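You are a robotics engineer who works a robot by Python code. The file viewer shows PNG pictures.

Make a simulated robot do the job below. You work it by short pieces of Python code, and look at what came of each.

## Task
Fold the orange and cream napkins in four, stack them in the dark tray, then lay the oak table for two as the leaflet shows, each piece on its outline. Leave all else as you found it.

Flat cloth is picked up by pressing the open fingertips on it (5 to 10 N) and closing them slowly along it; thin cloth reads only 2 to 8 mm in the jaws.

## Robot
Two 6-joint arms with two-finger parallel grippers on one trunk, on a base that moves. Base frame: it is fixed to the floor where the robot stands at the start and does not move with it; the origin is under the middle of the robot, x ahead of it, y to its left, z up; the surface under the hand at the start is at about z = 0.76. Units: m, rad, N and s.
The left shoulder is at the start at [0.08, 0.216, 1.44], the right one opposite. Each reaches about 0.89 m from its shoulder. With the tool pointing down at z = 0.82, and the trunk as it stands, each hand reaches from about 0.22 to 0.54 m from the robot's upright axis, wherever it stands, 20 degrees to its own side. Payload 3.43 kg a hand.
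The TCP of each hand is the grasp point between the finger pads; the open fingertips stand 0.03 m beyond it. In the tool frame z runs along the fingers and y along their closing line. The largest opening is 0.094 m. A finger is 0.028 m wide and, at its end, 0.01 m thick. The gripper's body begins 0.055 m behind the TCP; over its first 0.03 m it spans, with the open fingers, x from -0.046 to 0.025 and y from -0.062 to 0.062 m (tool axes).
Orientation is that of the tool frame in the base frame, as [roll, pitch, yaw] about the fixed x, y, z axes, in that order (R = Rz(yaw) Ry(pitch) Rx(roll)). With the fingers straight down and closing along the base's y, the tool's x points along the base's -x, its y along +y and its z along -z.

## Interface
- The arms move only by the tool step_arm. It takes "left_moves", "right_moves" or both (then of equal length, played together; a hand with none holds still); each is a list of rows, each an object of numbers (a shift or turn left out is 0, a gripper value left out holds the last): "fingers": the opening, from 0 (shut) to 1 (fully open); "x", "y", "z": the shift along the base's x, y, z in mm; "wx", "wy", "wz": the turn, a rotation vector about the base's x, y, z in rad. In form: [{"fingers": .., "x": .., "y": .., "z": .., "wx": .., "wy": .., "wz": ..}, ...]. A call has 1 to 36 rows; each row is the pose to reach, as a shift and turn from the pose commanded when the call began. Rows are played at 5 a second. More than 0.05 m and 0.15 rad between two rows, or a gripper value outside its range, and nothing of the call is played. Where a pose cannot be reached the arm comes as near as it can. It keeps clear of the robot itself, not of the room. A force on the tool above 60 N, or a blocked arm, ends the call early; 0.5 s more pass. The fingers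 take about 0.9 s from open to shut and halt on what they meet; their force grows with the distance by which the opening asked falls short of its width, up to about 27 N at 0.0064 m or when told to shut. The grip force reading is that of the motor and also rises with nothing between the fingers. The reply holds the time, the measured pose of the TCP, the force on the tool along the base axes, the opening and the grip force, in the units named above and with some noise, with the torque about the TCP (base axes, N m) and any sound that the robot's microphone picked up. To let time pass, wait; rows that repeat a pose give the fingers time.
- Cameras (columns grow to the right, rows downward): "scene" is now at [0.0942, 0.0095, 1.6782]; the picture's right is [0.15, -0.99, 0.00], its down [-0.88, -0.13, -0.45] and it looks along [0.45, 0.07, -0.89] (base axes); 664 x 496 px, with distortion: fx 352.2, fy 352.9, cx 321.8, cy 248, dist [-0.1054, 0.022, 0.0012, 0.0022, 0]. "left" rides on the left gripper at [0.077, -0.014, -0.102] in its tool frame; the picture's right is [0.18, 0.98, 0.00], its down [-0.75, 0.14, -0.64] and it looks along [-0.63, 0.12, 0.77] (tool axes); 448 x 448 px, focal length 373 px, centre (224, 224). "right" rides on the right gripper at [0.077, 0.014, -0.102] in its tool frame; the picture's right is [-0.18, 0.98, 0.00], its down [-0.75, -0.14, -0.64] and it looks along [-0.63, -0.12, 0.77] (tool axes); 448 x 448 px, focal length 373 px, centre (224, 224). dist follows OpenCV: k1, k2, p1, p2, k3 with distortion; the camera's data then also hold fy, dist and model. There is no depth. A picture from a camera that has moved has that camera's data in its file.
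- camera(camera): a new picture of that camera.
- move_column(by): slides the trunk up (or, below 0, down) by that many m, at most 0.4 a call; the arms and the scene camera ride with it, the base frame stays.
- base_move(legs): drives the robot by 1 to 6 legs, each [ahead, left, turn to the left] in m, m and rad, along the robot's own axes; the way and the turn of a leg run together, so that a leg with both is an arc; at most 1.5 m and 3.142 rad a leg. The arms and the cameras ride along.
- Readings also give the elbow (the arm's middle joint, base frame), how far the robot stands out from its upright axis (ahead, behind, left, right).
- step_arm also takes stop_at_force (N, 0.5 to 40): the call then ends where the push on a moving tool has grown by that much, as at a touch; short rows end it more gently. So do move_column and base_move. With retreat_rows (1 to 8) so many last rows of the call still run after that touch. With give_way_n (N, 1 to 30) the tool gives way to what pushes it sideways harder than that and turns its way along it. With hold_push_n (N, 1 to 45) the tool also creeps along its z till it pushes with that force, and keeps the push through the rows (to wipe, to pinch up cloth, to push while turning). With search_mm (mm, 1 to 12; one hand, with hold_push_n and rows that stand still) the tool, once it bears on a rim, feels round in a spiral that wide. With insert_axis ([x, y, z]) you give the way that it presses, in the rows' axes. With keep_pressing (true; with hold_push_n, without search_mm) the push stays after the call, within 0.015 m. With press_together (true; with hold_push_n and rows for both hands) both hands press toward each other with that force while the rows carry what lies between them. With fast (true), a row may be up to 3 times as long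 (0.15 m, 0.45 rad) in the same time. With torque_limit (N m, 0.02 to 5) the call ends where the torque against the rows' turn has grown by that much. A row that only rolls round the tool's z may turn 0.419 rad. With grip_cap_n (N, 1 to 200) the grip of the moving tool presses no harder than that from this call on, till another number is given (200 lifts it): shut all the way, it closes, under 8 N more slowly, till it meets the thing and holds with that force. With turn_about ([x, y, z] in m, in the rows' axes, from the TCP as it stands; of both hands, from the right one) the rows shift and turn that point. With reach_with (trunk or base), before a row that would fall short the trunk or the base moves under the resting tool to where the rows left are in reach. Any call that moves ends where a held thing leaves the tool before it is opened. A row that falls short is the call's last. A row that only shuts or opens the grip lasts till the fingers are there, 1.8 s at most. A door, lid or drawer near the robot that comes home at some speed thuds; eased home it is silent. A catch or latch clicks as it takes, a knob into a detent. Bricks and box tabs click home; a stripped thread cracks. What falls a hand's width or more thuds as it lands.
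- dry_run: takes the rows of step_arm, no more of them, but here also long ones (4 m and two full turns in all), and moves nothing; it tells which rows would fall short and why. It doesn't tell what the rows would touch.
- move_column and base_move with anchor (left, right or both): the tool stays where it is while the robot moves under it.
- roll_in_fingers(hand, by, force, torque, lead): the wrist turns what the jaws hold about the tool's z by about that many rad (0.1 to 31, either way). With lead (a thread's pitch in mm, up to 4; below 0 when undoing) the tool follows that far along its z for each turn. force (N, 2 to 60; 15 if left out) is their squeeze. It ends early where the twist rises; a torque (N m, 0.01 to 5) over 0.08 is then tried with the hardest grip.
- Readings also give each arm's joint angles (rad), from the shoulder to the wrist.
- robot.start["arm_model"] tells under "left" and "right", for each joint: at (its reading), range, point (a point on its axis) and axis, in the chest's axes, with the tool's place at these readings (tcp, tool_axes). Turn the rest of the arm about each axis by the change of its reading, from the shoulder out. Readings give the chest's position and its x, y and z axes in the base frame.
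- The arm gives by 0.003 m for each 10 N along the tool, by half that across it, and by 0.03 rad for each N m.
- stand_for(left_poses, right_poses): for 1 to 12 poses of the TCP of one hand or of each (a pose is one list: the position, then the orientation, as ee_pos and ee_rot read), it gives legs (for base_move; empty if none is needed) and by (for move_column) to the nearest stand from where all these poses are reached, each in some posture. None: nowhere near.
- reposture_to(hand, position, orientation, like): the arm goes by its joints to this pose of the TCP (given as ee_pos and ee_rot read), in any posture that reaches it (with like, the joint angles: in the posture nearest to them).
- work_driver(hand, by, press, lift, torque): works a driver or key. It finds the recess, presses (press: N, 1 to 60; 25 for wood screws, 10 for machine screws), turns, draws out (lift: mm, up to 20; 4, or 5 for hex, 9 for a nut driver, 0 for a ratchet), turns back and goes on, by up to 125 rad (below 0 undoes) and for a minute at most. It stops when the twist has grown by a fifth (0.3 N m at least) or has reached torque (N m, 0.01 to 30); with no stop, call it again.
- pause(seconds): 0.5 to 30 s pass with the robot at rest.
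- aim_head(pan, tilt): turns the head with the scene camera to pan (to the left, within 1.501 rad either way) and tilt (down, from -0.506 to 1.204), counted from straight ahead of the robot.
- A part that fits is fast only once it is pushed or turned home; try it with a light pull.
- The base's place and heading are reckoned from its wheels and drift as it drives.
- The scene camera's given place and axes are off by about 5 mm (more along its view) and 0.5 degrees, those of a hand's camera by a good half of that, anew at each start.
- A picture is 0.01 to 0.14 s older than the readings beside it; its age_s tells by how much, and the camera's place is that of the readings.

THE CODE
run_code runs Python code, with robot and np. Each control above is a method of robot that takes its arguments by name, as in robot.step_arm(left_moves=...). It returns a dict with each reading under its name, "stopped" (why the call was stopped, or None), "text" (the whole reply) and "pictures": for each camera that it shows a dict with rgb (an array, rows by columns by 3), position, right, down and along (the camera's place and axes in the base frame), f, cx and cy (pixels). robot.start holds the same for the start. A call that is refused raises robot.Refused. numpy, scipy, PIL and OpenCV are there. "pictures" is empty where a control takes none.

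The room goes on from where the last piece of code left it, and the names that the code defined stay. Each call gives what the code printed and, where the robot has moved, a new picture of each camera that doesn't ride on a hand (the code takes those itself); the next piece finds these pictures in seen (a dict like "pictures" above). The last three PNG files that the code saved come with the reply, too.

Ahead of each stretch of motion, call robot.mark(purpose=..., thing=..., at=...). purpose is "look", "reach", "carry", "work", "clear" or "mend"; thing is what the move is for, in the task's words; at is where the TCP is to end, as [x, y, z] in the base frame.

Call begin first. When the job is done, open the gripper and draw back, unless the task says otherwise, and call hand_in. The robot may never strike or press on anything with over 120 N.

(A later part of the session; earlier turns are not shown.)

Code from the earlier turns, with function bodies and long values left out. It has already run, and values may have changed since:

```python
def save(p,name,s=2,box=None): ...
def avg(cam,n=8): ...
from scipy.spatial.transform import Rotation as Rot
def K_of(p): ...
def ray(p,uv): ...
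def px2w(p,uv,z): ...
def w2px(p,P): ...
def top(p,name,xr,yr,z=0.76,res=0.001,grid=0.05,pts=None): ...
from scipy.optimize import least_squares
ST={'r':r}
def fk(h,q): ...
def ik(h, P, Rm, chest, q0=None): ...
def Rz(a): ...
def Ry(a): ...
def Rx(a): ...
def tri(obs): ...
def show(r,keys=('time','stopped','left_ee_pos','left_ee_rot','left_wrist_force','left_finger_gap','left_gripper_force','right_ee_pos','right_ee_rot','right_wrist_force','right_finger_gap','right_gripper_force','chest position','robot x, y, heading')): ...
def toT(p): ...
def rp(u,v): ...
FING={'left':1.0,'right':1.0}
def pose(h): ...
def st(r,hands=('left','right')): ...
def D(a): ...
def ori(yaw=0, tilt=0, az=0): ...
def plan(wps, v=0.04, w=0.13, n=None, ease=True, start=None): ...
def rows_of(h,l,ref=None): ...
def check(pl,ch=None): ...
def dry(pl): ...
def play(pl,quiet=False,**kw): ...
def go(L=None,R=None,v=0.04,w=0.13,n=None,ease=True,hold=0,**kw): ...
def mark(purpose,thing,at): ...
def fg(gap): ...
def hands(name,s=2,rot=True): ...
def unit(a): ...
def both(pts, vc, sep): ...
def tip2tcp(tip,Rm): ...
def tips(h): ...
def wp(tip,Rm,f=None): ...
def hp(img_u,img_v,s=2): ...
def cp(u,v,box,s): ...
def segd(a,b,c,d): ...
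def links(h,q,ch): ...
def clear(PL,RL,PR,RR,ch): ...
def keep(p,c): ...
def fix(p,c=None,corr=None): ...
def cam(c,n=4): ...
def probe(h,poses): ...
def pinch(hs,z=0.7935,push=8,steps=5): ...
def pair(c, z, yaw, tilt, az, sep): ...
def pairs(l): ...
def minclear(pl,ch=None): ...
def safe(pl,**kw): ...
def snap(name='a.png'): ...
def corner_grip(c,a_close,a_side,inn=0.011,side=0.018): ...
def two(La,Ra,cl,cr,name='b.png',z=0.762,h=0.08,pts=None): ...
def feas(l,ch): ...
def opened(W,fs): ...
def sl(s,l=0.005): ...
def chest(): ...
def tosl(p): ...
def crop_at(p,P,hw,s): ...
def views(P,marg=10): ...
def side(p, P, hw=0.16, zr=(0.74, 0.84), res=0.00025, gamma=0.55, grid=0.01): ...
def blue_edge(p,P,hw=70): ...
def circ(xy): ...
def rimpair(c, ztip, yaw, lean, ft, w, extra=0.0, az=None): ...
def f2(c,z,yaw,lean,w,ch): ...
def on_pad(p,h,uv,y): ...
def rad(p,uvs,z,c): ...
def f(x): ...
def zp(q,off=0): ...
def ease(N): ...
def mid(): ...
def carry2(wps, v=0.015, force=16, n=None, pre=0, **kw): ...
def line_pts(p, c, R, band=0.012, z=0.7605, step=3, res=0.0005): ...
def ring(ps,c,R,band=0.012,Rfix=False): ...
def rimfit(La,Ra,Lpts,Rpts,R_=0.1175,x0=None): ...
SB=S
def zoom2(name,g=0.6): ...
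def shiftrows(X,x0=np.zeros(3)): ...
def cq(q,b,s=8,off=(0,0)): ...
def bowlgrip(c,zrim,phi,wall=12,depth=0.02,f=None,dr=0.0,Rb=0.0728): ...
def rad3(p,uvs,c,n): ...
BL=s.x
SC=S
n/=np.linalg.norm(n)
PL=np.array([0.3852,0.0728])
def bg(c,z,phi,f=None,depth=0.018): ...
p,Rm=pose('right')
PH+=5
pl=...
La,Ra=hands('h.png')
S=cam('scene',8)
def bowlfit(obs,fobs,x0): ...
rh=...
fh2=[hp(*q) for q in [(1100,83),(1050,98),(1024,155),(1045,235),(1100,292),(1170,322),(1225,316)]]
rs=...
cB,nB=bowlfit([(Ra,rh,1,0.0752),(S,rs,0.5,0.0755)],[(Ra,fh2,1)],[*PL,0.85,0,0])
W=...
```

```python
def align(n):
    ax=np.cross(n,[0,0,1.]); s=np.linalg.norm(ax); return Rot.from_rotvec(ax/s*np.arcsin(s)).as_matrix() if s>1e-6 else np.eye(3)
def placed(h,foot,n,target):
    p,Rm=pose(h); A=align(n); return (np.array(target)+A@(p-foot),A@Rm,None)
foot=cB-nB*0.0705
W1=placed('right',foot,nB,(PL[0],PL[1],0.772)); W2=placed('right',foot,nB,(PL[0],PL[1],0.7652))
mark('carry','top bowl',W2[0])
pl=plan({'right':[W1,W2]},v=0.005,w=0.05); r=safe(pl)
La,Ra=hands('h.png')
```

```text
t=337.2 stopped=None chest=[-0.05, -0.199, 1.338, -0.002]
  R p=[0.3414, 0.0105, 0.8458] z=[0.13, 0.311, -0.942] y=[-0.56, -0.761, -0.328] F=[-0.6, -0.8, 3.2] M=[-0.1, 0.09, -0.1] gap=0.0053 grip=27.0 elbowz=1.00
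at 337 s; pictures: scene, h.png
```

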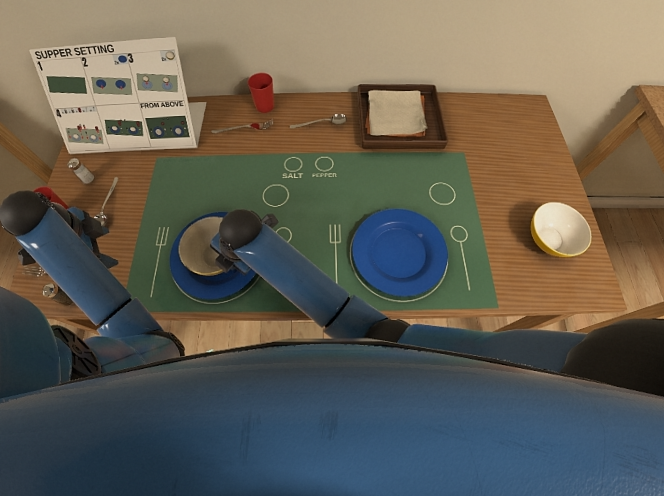

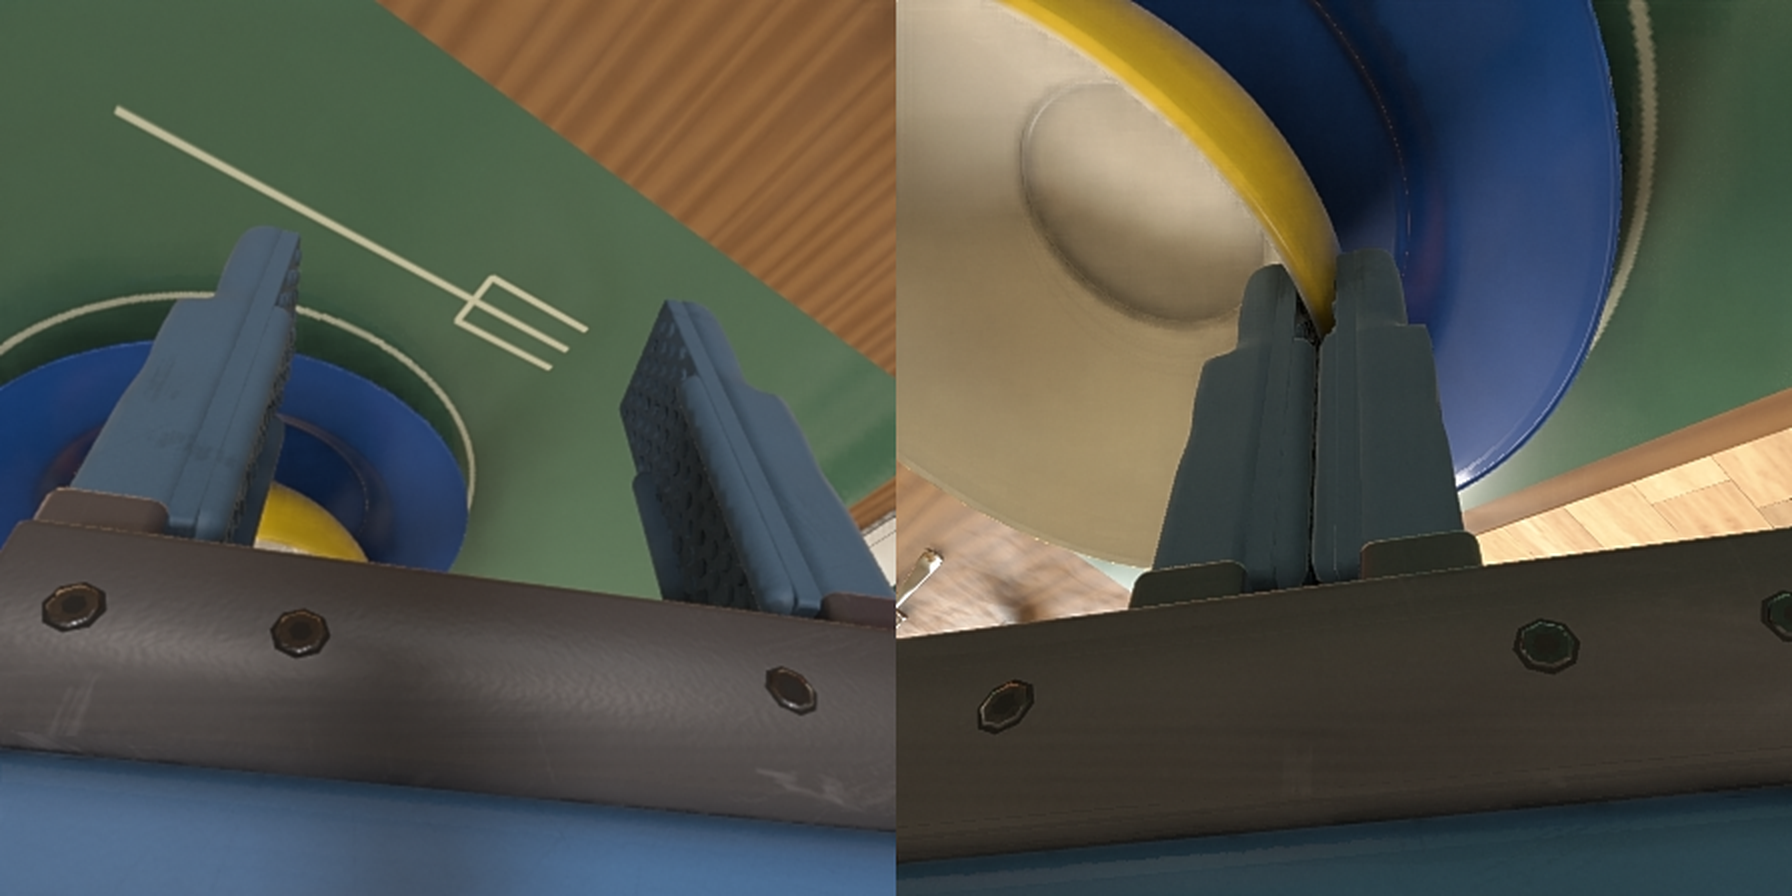

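```python
p,Rm=pose('right')
mark('clear','top bowl',p-Rm[:,2]*0.04)
r=robot.step_arm(right_moves=[{'fingers':fg(0.014)},{'fingers':fg(0.024)},{'fingers':fg(0.03)}]); FING['right']=fg(0.03); ST['r']=r
def bg2(c,z,phi,f=None,depth=0.022): return bowlgrip(c,z,phi,wall=19,depth=depth,f=f,Rb=0.0752)
G=bg2(BL[:2],0.831,0,fg(0.04),-0.025)
mark('reach','second bowl',G[0])
pl=plan({'right':[(p-Rm[:,2]*0.04,Rm,fg(0.03)),wp((0.345,-0.12,0.88),ori(130,18,40),fg(0.033)),wp((0.345,-0.45,0.885),ori(105,19,15),fg(0.036)),wp((0.345,-0.72,0.872),ori(92,19,2),fg(0.04)),G]},v=0.045)
check(pl); r=safe(pl)
La,Ra=hands('h.png')
S=cam('scene',8); save(S,'s.png',8,(150,180,290,310))
```

```text
check right rows 22 worst 0.0000 bad [] min elbow z 0.97 max joint step 0.15 q_end [1.0, 0.29, 0.0, 1.64, 0.28, -1.74, -2.5]
t=344.5 stopped=None chest=[-0.05, -0.199, 1.338, -0.002]
  R p=[0.3371, -0.7926, 0.8808] z=[0.317, -0.001, -0.948] y=[-0.948, 0.003, -0.317] F=[1.9, 1.6, -2.0] M=[-0.1, 0.35, -0.12] gap=0.0393 grip=0.0 elbowz=1.00
at 345 s; pictures: scene, h.png, s.png
```

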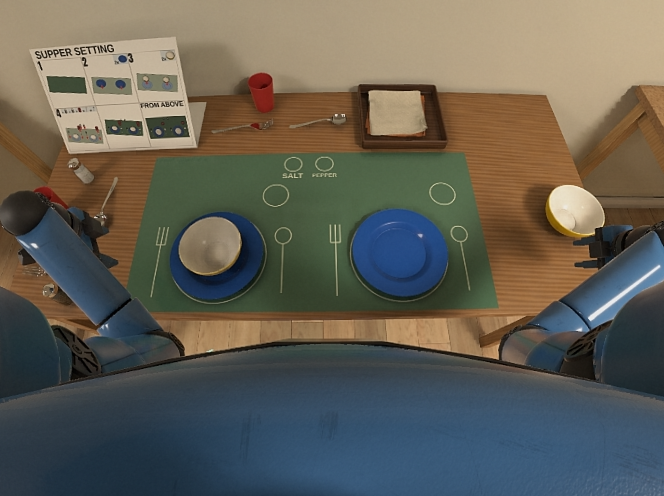

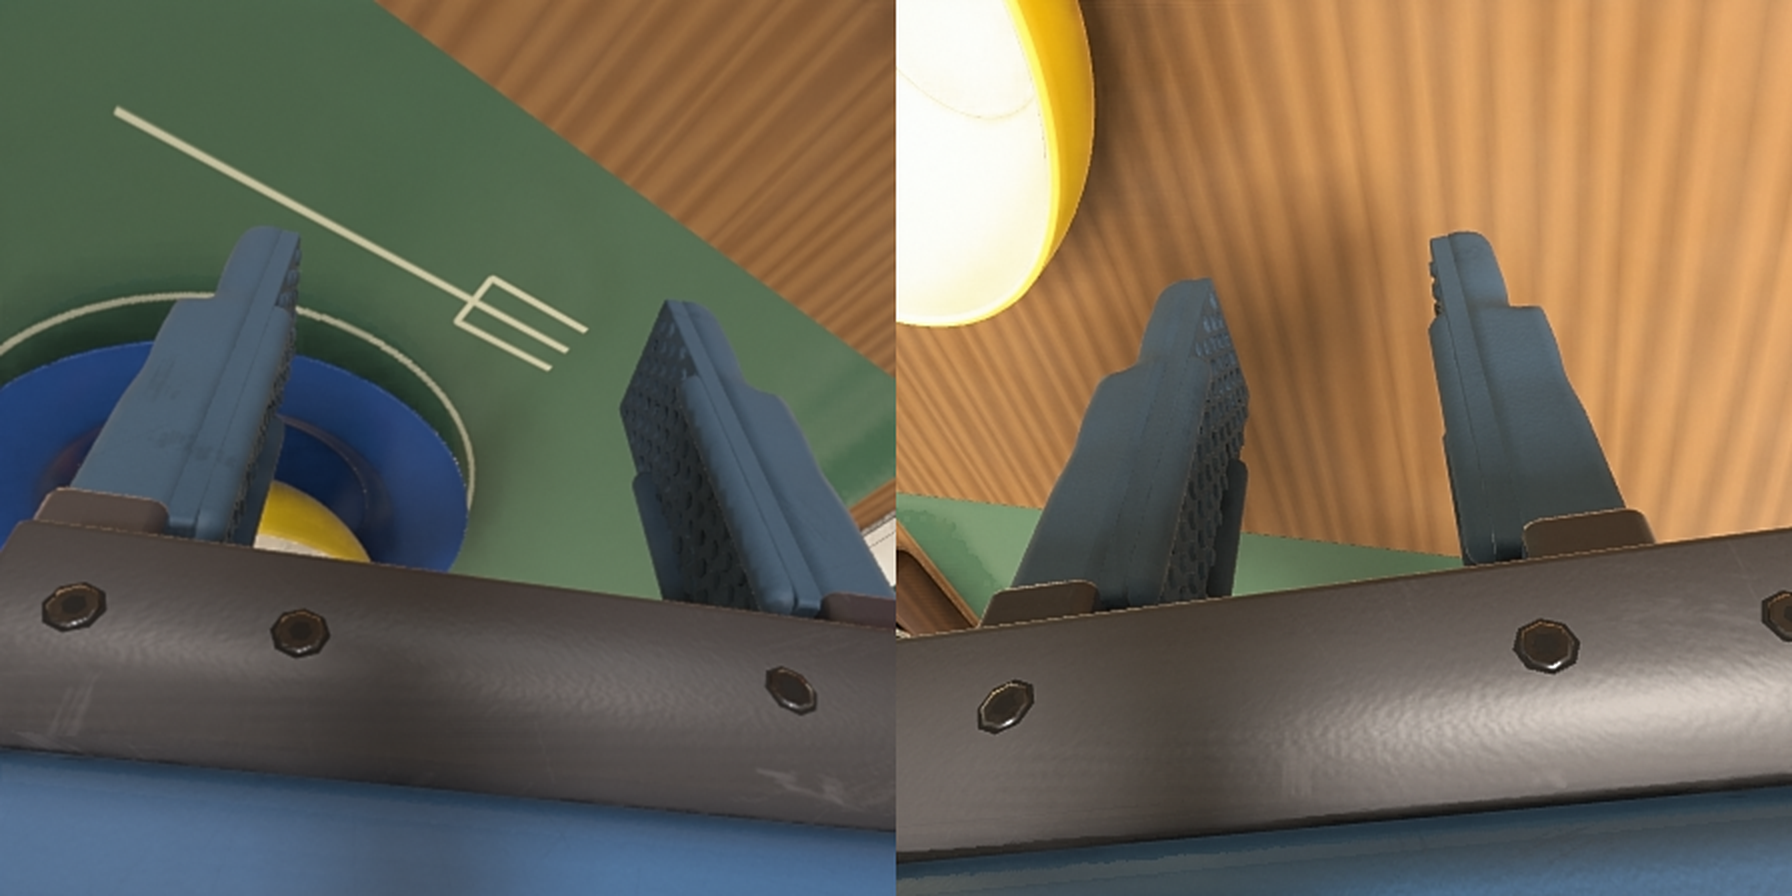

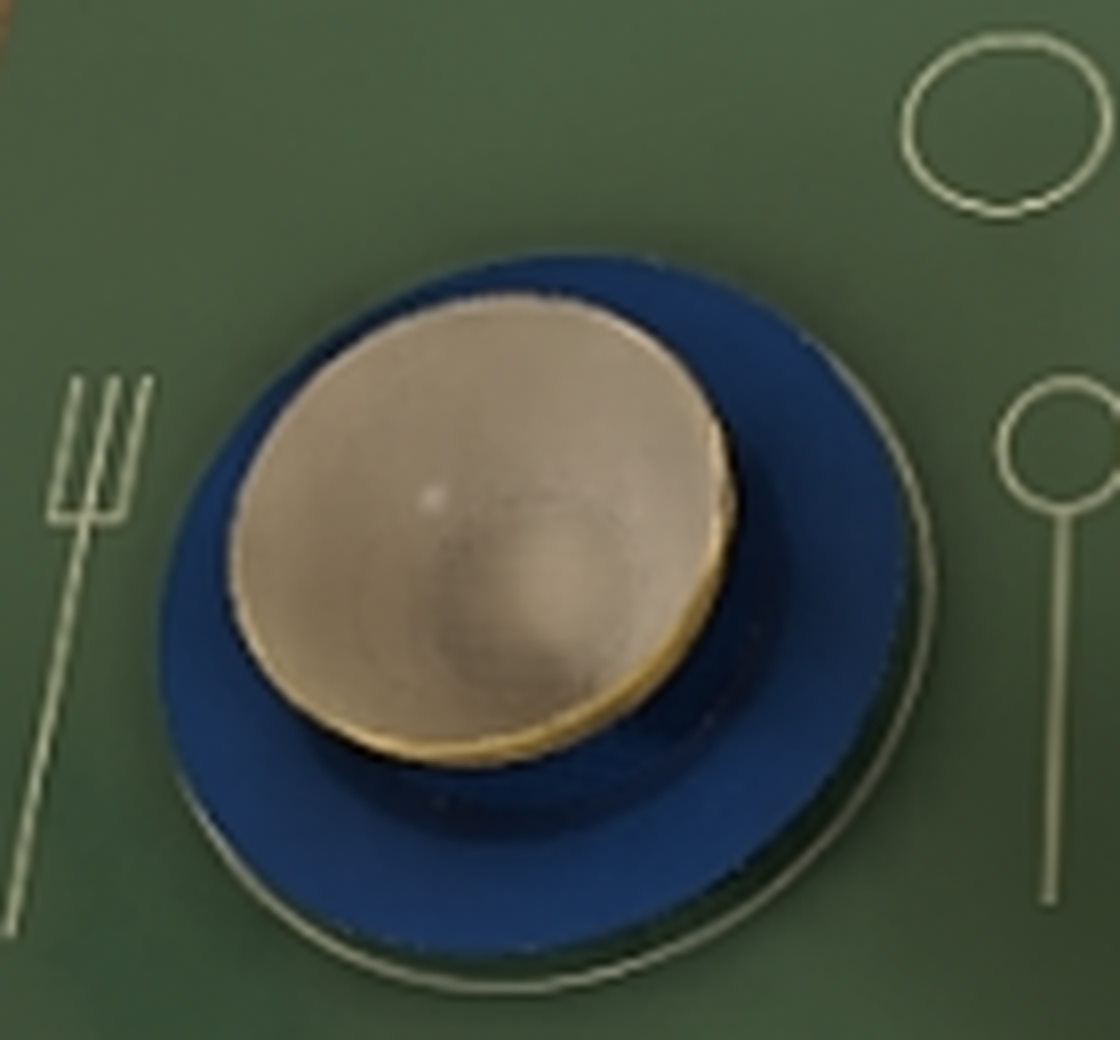

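```python
print(ST['r']['text'][-600:])
save(S,'s.png',10,(530,170,630,260))
rs=[cq(q,(150,180)) for q in [(520,297),(400,325),(300,405),(245,500),(235,580),(268,665),(335,725),(430,750),(530,735),(620,675),(695,585),(722,490),(695,395),(620,322)]]
W=px2w(S,np.array(rs),0.8365); print('bowl 1',circ(W[:,:2]),PL)
```

```text
.819, 0.0, -1.327]
right_wrist_force: [1.5, 2.0, -2.0]
right_moment: [-0.18, 0.32, -0.12]
right_finger_gap: 0.0393
right_gripper_force: 0.0
right_joint angles: [0.998, 0.286, 0.0, 1.634, 0.274, -1.737, -2.498]
right_elbow: [0.231, -0.489, 1.001]
right joints allow a turn about the tool's z of: [5.411, -0.524]
trunk travel left (down, up): [-0.669, 0.171]
robot x, y, heading: [-0.0017, -0.2058, 0.247]
stands out: [0.45, 0.36, 0.58, 0.7]
chest position: [0.0002, -0.2049, 1.338]
chest axes: [[0.9701, 0.2428, -0.0001], [-0.2428, 0.9701, -0.0001], [0.0001, 0.0002, 1.0]]
head pan, tilt: [0.0, 1.148]
bowl 1 (array([0.38369329, 0.07222395, 0.07209479]), np.float64(0.0007492994511528808)) [0.3852 0.0728]
at 345 s; pictures: s.png
```

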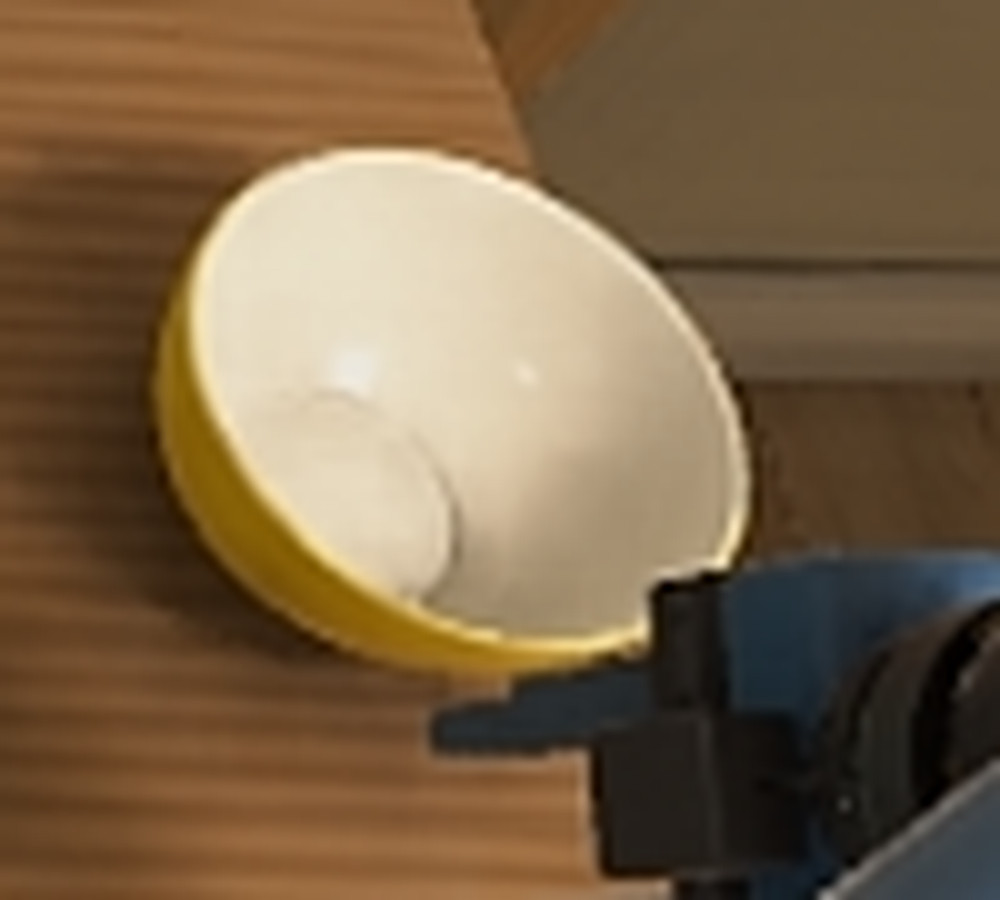

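```python
rs=[cq(q,(530,170),10) for q in [(385,155),(280,185),(212,250),(197,340),(232,440),(310,535),(410,605),(540,640),(620,630),(735,530),(742,450),(700,350),(610,245),(500,178)]]
rh=[hp(*q) for q in [(1015,3),(1040,80),(1055,160),(1050,235),(1025,285),(985,312),(940,322),(900,318)]]
s=least_squares(lambda x: np.r_[rad(Ra,rh,x[2],x[:2])-x[3],0.5*(rad(S,rs,x[2],x[:2])-x[3])],[0.49,-0.85,0.83,0.074]); print(np.round(s.x,4),np.round(np.abs(s.fun).max()*1000,1))
s=least_squares(lambda x: np.r_[rad(Ra,rh,x[2],x[:2])-0.0745,0.5*(rad(S,rs,x[2],x[:2])-0.0745)],[0.49,-0.85,0.83]); print(np.round(s.x,4),np.round(np.abs(s.fun).max()*1000,1)); B2=s.x
print(circ(px2w(Ra,np.array(rh),0.831)[:,:2]),circ(px2w(S,np.array(rs),0.831)[:,:2]))
for phi in (0,-20,-35):
    w=bg2(B2[:2],0.831,phi); q,e,el=ik('right',w[0],w[1],chest(),ST['r']['right_joint angles']); print(phi,round(e,4),np.round(q,2))
```

```text
[ 0.4879 -0.8495  0.8279  0.0734] 1.5
[ 0.489  -0.8502  0.8272] 1.6
(array([ 0.48580202, -0.85319075,  0.07538582]), np.float64(0.00011840535232623267)) (array([ 0.48713253, -0.84676555,  0.07242002]), np.float64(0.0004845874801618216))
0 0.0 [ 0.94  0.54  0.    1.1   0.27 -1.45 -2.52]
-20 0.0 [ 0.87  0.43  0.    1.28  0.17 -1.43 -2.1 ]
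-35 0.0 [ 0.8   0.39  0.    1.35  0.06 -1.41 -1.76]
at 345 s; pictures: none, as the robot has not moved
```

```python
B2=np.array([0.4872,-0.851]); 
def bg2(c,z,phi,f=None,depth=0.022): return bowlgrip(c,z,phi,wall=19,depth=depth,f=f,Rb=0.0748)
G=bg2(B2,0.829,-15,fg(0.032))
mark('reach','second bowl',G[0])
pl=plan({'right':[bg2(B2,0.829,-15,fg(0.04),-0.022),G]},v=0.018); r=safe(pl)
La,Ra=hands('h.png')
```

```text
t=346.5 stopped=None chest=[-0.05, -0.199, 1.338, -0.002]
  R p=[0.4127, -0.8306, 0.8355] z=[0.315, -0.082, -0.946] y=[-0.913, 0.245, -0.326] F=[2.6, 1.1, 0.0] M=[-0.14, 0.38, 0.12] gap=0.0333 grip=0.0 elbowz=1.03
at 347 s; pictures: scene, h.png
```

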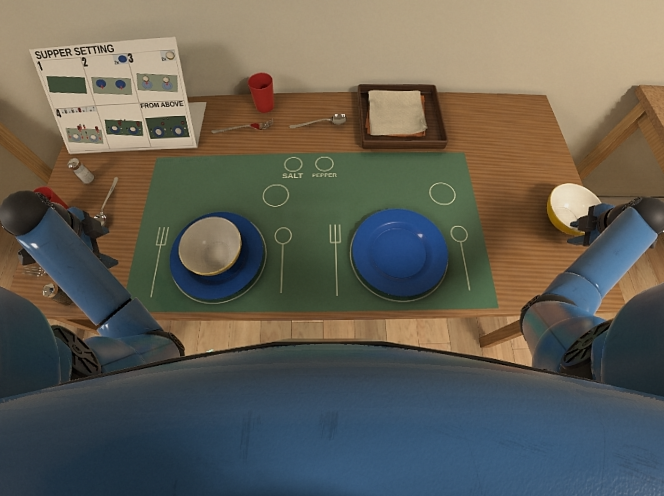

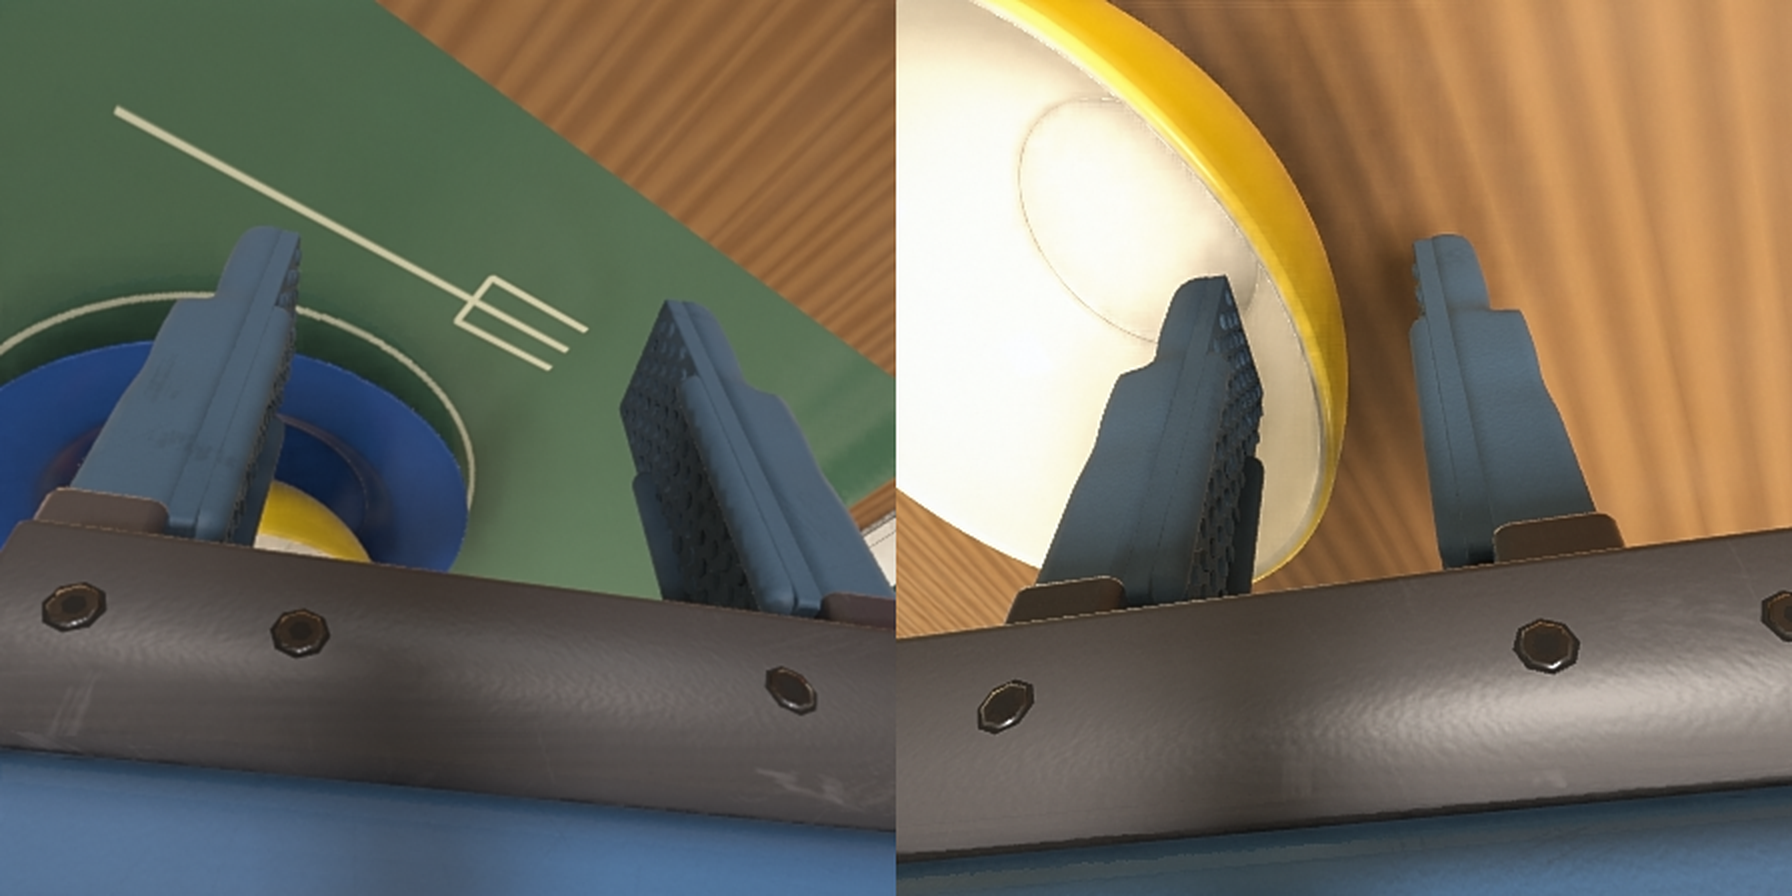

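```python
r=robot.step_arm(right_moves=[{'fingers':0.0}]); FING['right']=0; st(r,('right',))
PRt=np.array([0.3938,-0.3843])
mark('carry','second bowl',bg2(PRt,0.836,0)[0])
if r['right_finger_gap']>0.003:
    pl=plan({'right':[bg2(B2+np.array([-0.003,0.008]),0.858,-15),bg2((0.45,-0.68),0.878,-10),bg2(PRt+np.array([0.003,-0.03]),0.872,0),bg2(PRt,0.850,0)]},v=0.03)
    check(pl); r=safe(pl)
La,Ra=hands('h.png')
S=cam('scene',8); save(S,'s.png',8,(335,180,475,310))
```

```text
t=347.5 stopped=None chest=[-0.05, -0.199, 1.338, -0.002]
  R p=[0.4131, -0.8306, 0.8367] z=[0.315, -0.082, -0.946] y=[-0.913, 0.245, -0.326] F=[2.6, 1.1, -0.1] M=[-0.12, 0.33, 0.18] gap=0.0047 grip=26.9 elbowz=1.03
check right rows 18 worst 0.0000 bad [] min elbow z 0.97 max joint step 0.12 q_end [-0.14, -0.35, 0.0, 2.25, -0.04, -1.57, -1.44]
t=351.5 stopped=None chest=[-0.05, -0.199, 1.338, -0.002]
  R p=[0.3156, -0.3844, 0.8568] z=[0.324, 0.001, -0.946] y=[-0.946, 0.005, -0.324] F=[1.3, -0.1, -4.2] M=[0.09, 0.48, 0.02] gap=0.0047 grip=26.9 elbowz=0.99
at 352 s; pictures: scene, h.png, s.png
```

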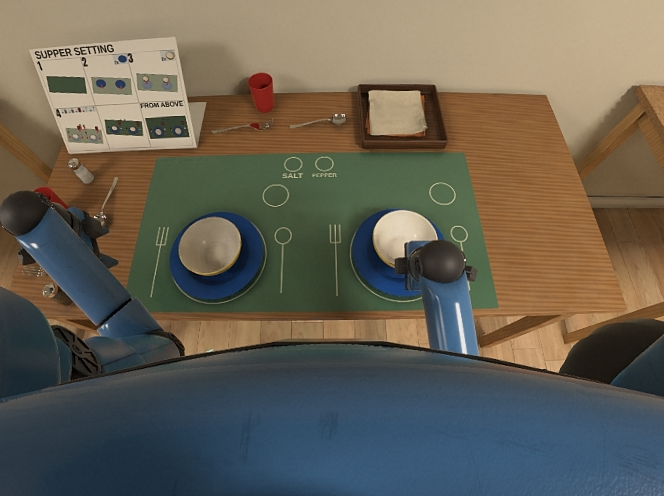

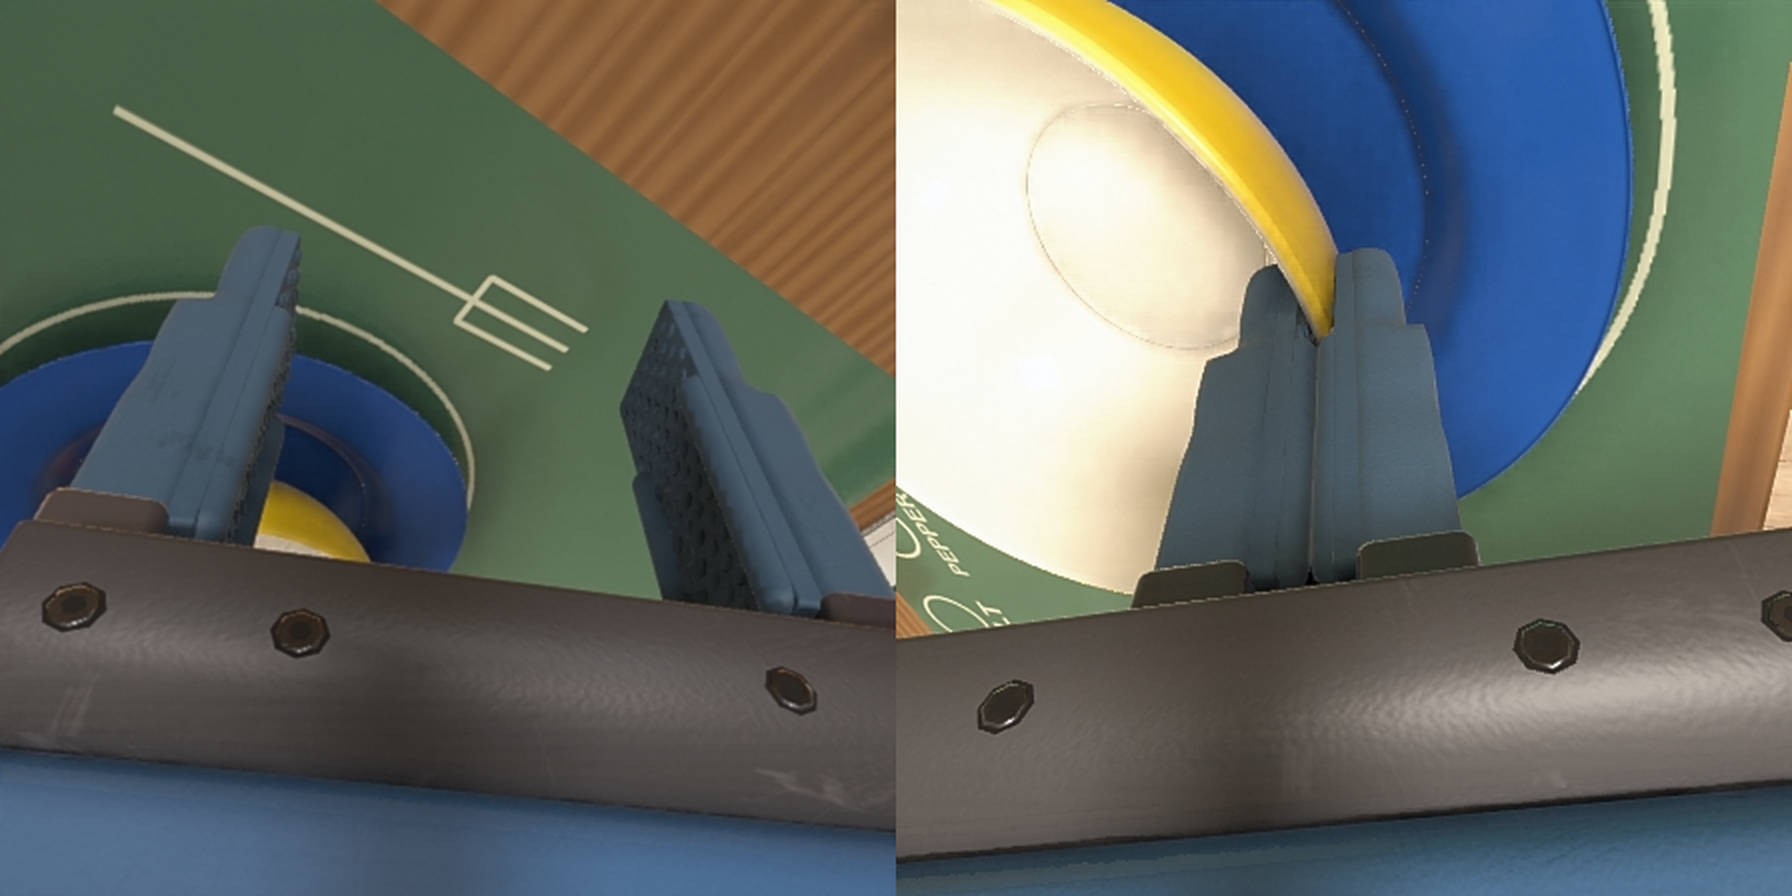

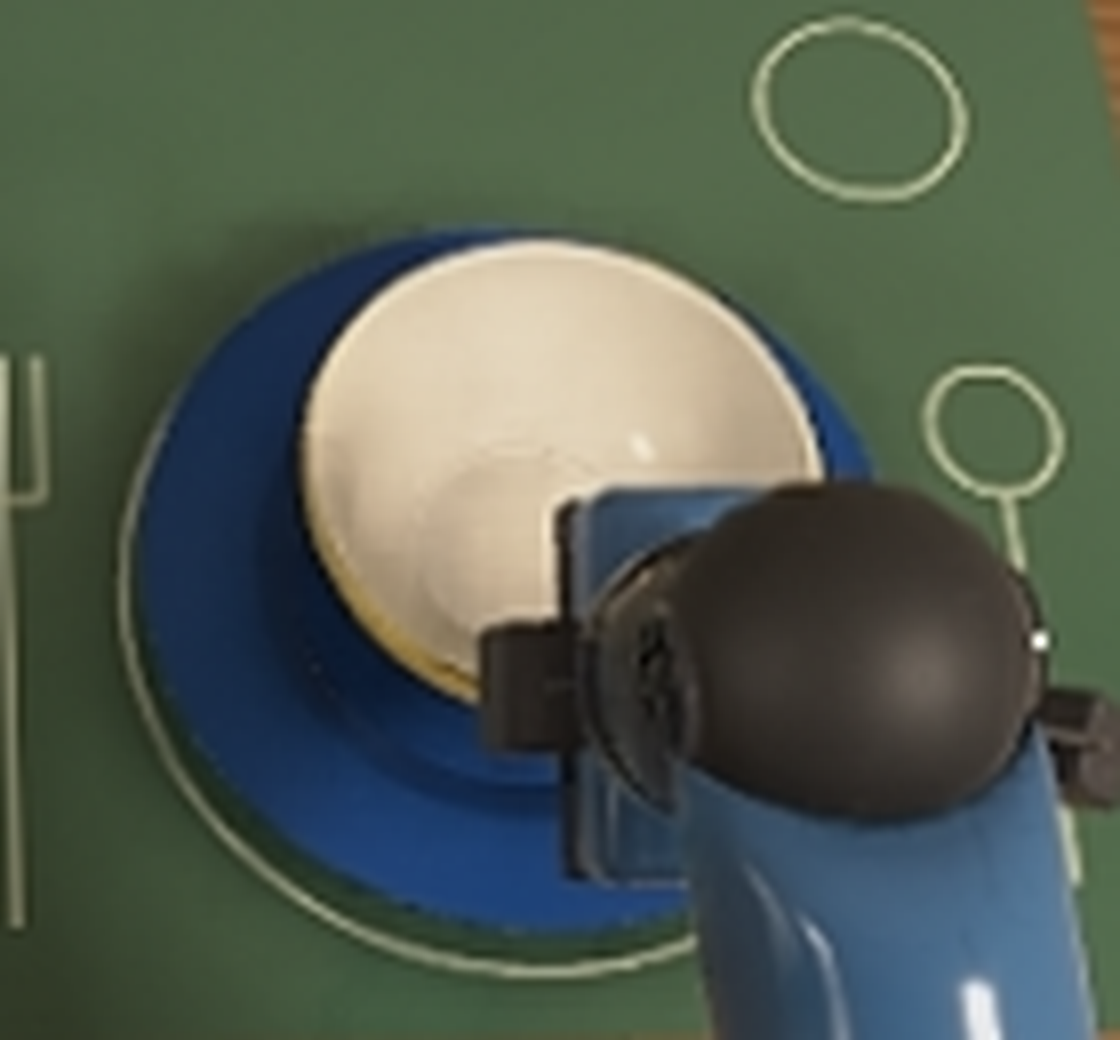

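```python
save(SC,'c11.png',9,(190,55,370,150))
save(SB,'c12.png',8,(0,135,135,315))
save(SC,'c13.png',9,(20,30,210,160))
```

```text
at 352 s; pictures: c11.png, c12.png, c13.png
```

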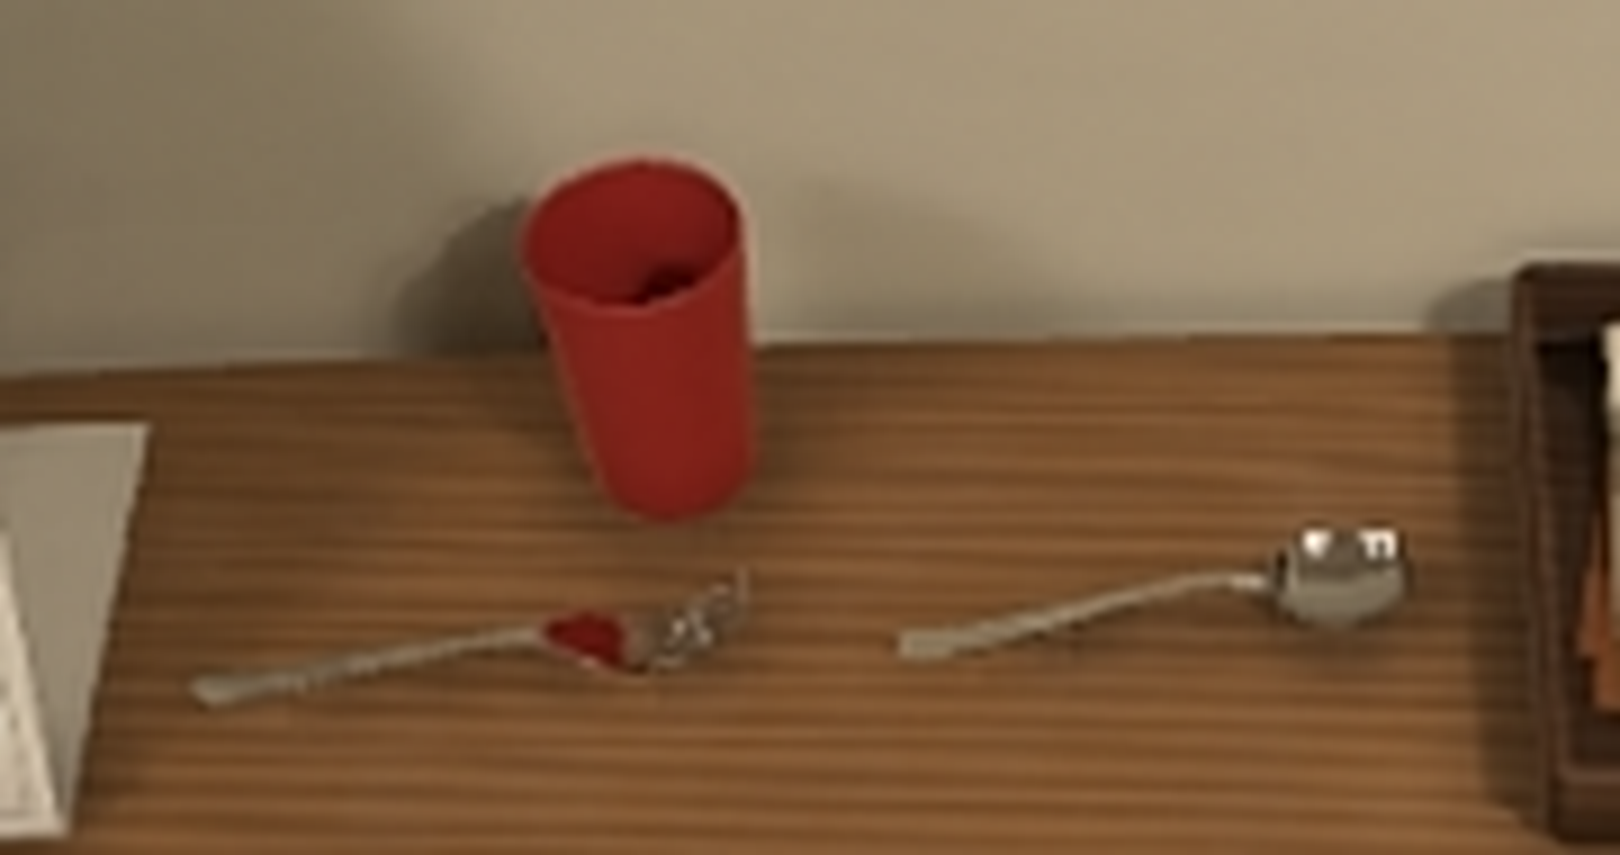

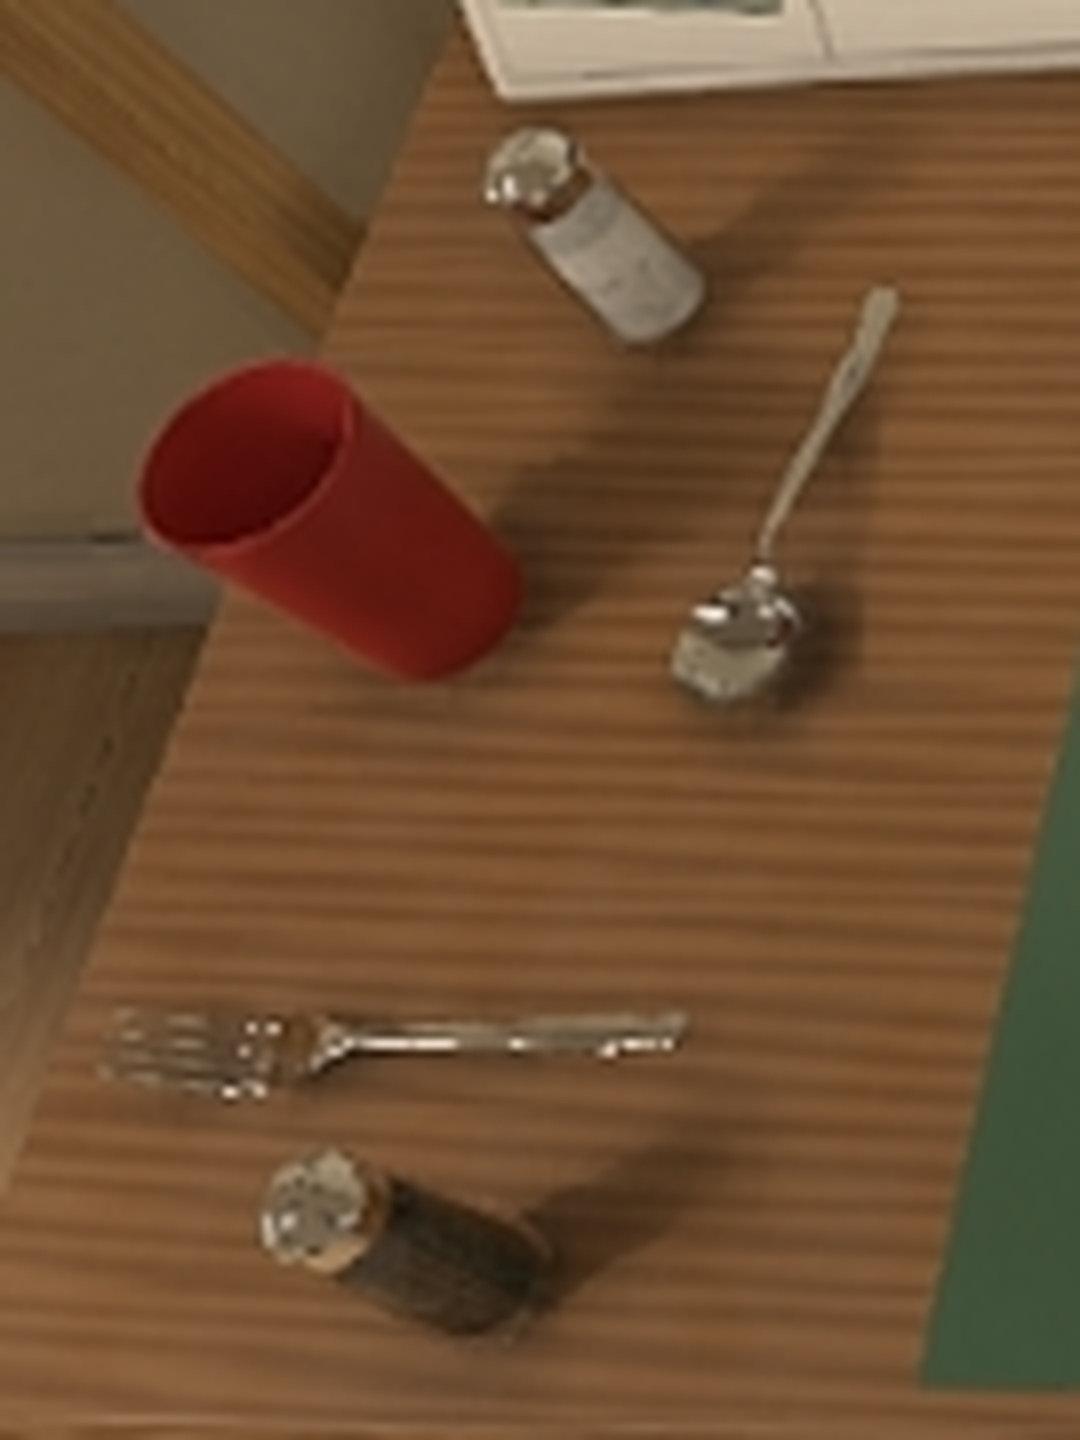

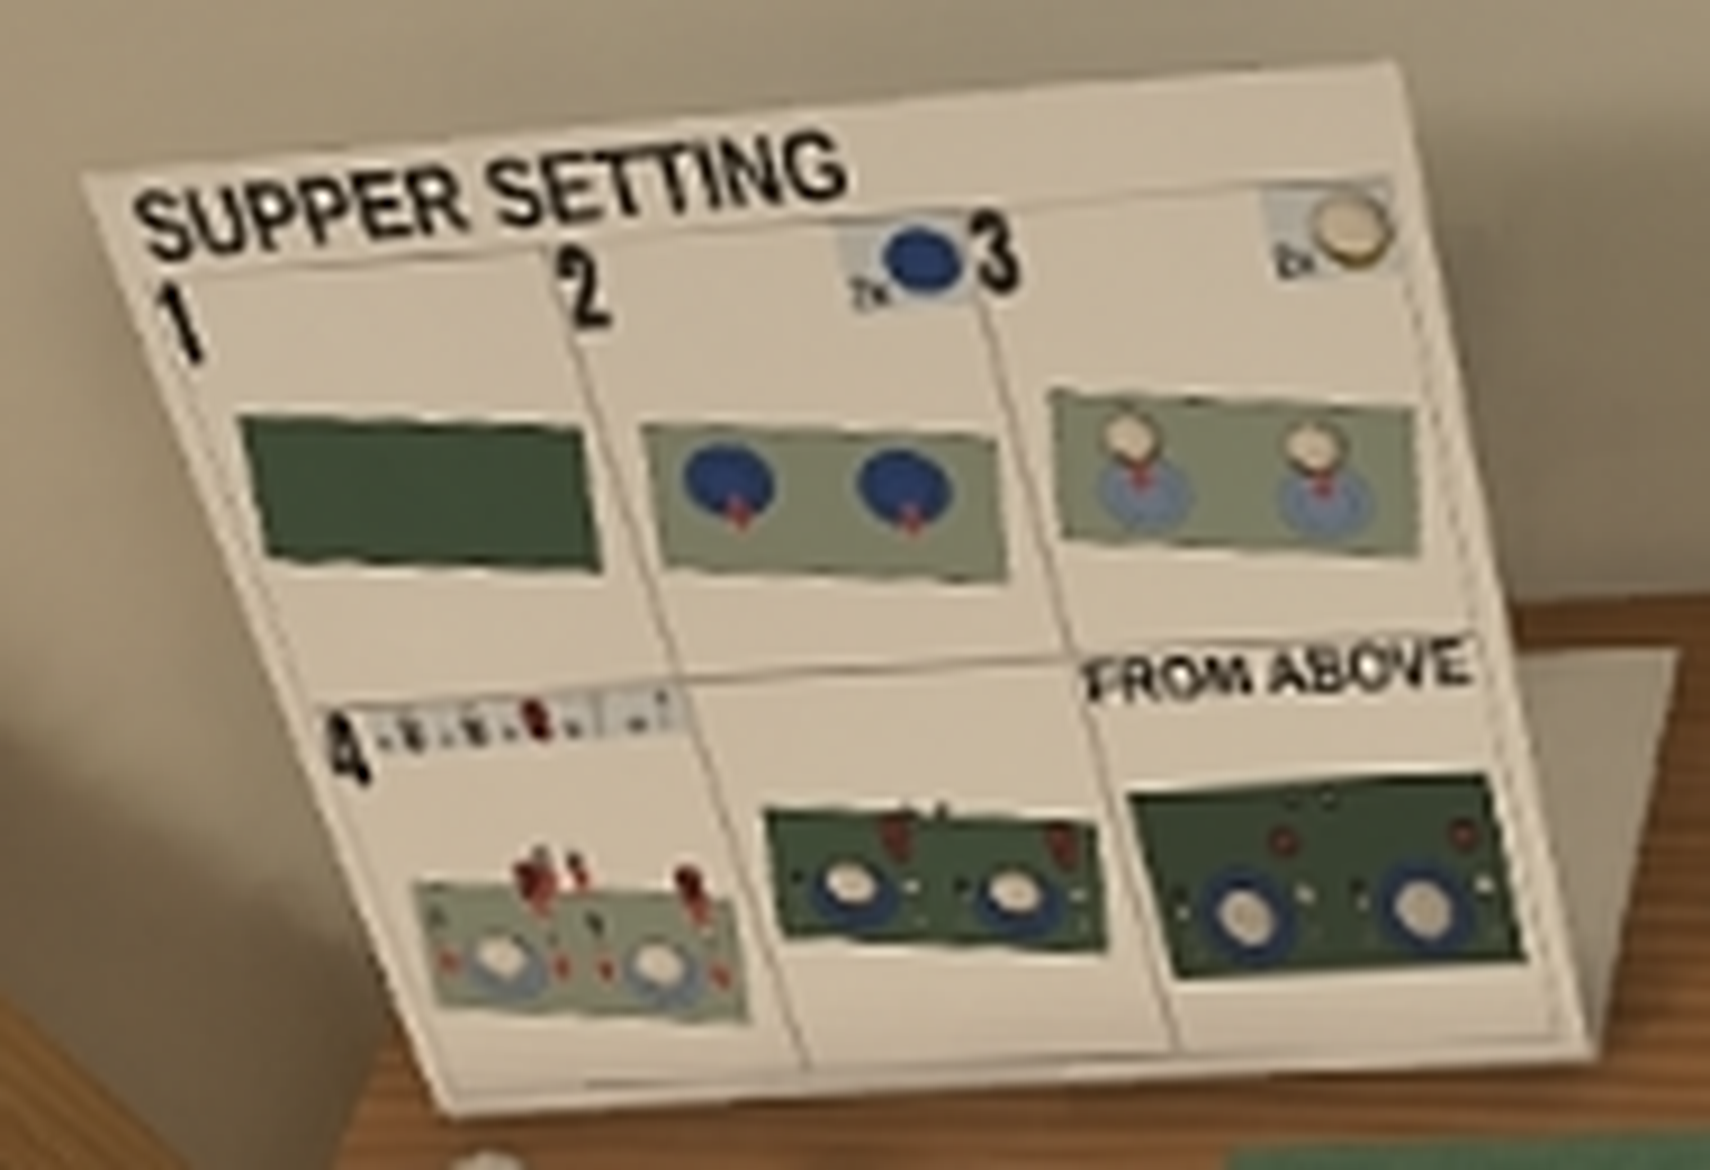

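```python
def cupfit(p,rim,base,x0):
    s=least_squares(lambda x: np.r_[rad(p,rim,x[2],x[:2])-x[3],rad(p,base,0.7605,x[:2])-x[4]],x0); print('cup',np.round(s.x,4),np.round(np.abs(s.fun).max()*1000,1)); return s.x
A_=lambda q:cq(q,(190,55),9); B_=lambda q:cq(q,(0,135),8)
cA=cupfit(SC,[A_(q) for q in [(645,160),(580,183),(535,225),(527,262),(555,298),(620,315),(690,295),(735,245),(738,205),(700,168)]],[A_(q) for q in [(615,505),(665,522),(720,508),(752,475)]],[0.9,-0.01,0.87,0.036,0.027])
cBq=cupfit(SB,[B_(q) for q in [(290,363),(220,385),(160,440),(140,495),(165,540),(215,556),(285,525),(335,465),(350,410),(330,375)]],[B_(q) for q in [(400,678),(440,680),(490,650),(522,600)]],[0.51,0.54,0.87,0.036,0.027])
def shaker(p,topc,base,x0):
    s=least_squares(lambda x: np.r_[px2w(p,topc,x[2])[:2]-x[:2],rad(p,base,0.7605,x[:2])-x[3]],x0); print('shaker',np.round(s.x,4),np.round(np.abs(s.fun).max()*1000,1)); return s.x
sa=shaker(SB,B_((530,168)),[B_(q) for q in [(625,340),(660,338),(695,308),(703,285)]],[0.635,0.495,0.85,0.02])
pe=shaker(SB,B_((315,1205)),[B_(q) for q in [(455,1337),(500,1335),(540,1295),(552,1255)]],[0.28,0.45,0.85,0.02])
for nm,p,f,pts in (('forkA',SC,A_,[((197,692),0.763),((520,635),0.775),((745,600),0.77)]),('spoonA',SC,A_,[((897,647),0.763),((1200,580),0.775),((1410,572),0.772)]),
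                   ('forkB',SB,B_,[((688,1028),0.763),((380,1040),0.775),((108,1045),0.77)]),('spoonB',SB,B_,[((885,287),0.763),((775,520),0.775),((712,700),0.772)])):
    W=np.array([px2w(p,f(q),z) for q,z in pts]); d=W[2]-W[0]; print(nm,np.round(W,3).tolist(),'len %.3f dir %.1f'%(np.hypot(*d[:2]),np.degrees(np.arctan2(d[1],d[0]))))
print('leaflet base',np.round(px2w(SC,np.array([cq(q,(20,30),9) for q in [(450,1115),(1595,1060),(1675,650)]]),0.762),3))
top(SC,'t.png',(0.22,0.72),(-0.65,0.32),0.7605,0.0006)
```

```text
cup [ 0.9005 -0.0101  0.8591  0.0357  0.0279] 2.1
cup [0.5058 0.5397 0.8582 0.0349 0.0272] 1.3
shaker [0.6346 0.5012 0.8344 0.0185] 0.5
shaker [0.2706 0.4469 0.8361 0.0193] 1.1
forkA [[0.796, 0.146, 0.763], [0.807, 0.033, 0.775], [0.826, -0.041, 0.77]] len 0.189 dir -80.8
spoonA [[0.811, -0.092, 0.763], [0.829, -0.195, 0.775], [0.835, -0.266, 0.772]] len 0.175 dir -81.9
forkB [[0.352, 0.401, 0.763], [0.343, 0.498, 0.775], [0.343, 0.601, 0.77]] len 0.200 dir 92.7
spoonB [[0.634, 0.41, 0.763], [0.53, 0.414, 0.775], [0.464, 0.419, 0.772]] len 0.171 dir 176.8
leaflet base [[0.729 0.593 0.762]
 [0.736 0.182 0.762]
 [0.925 0.184 0.762]]
at 352 s; pictures: t.png
```

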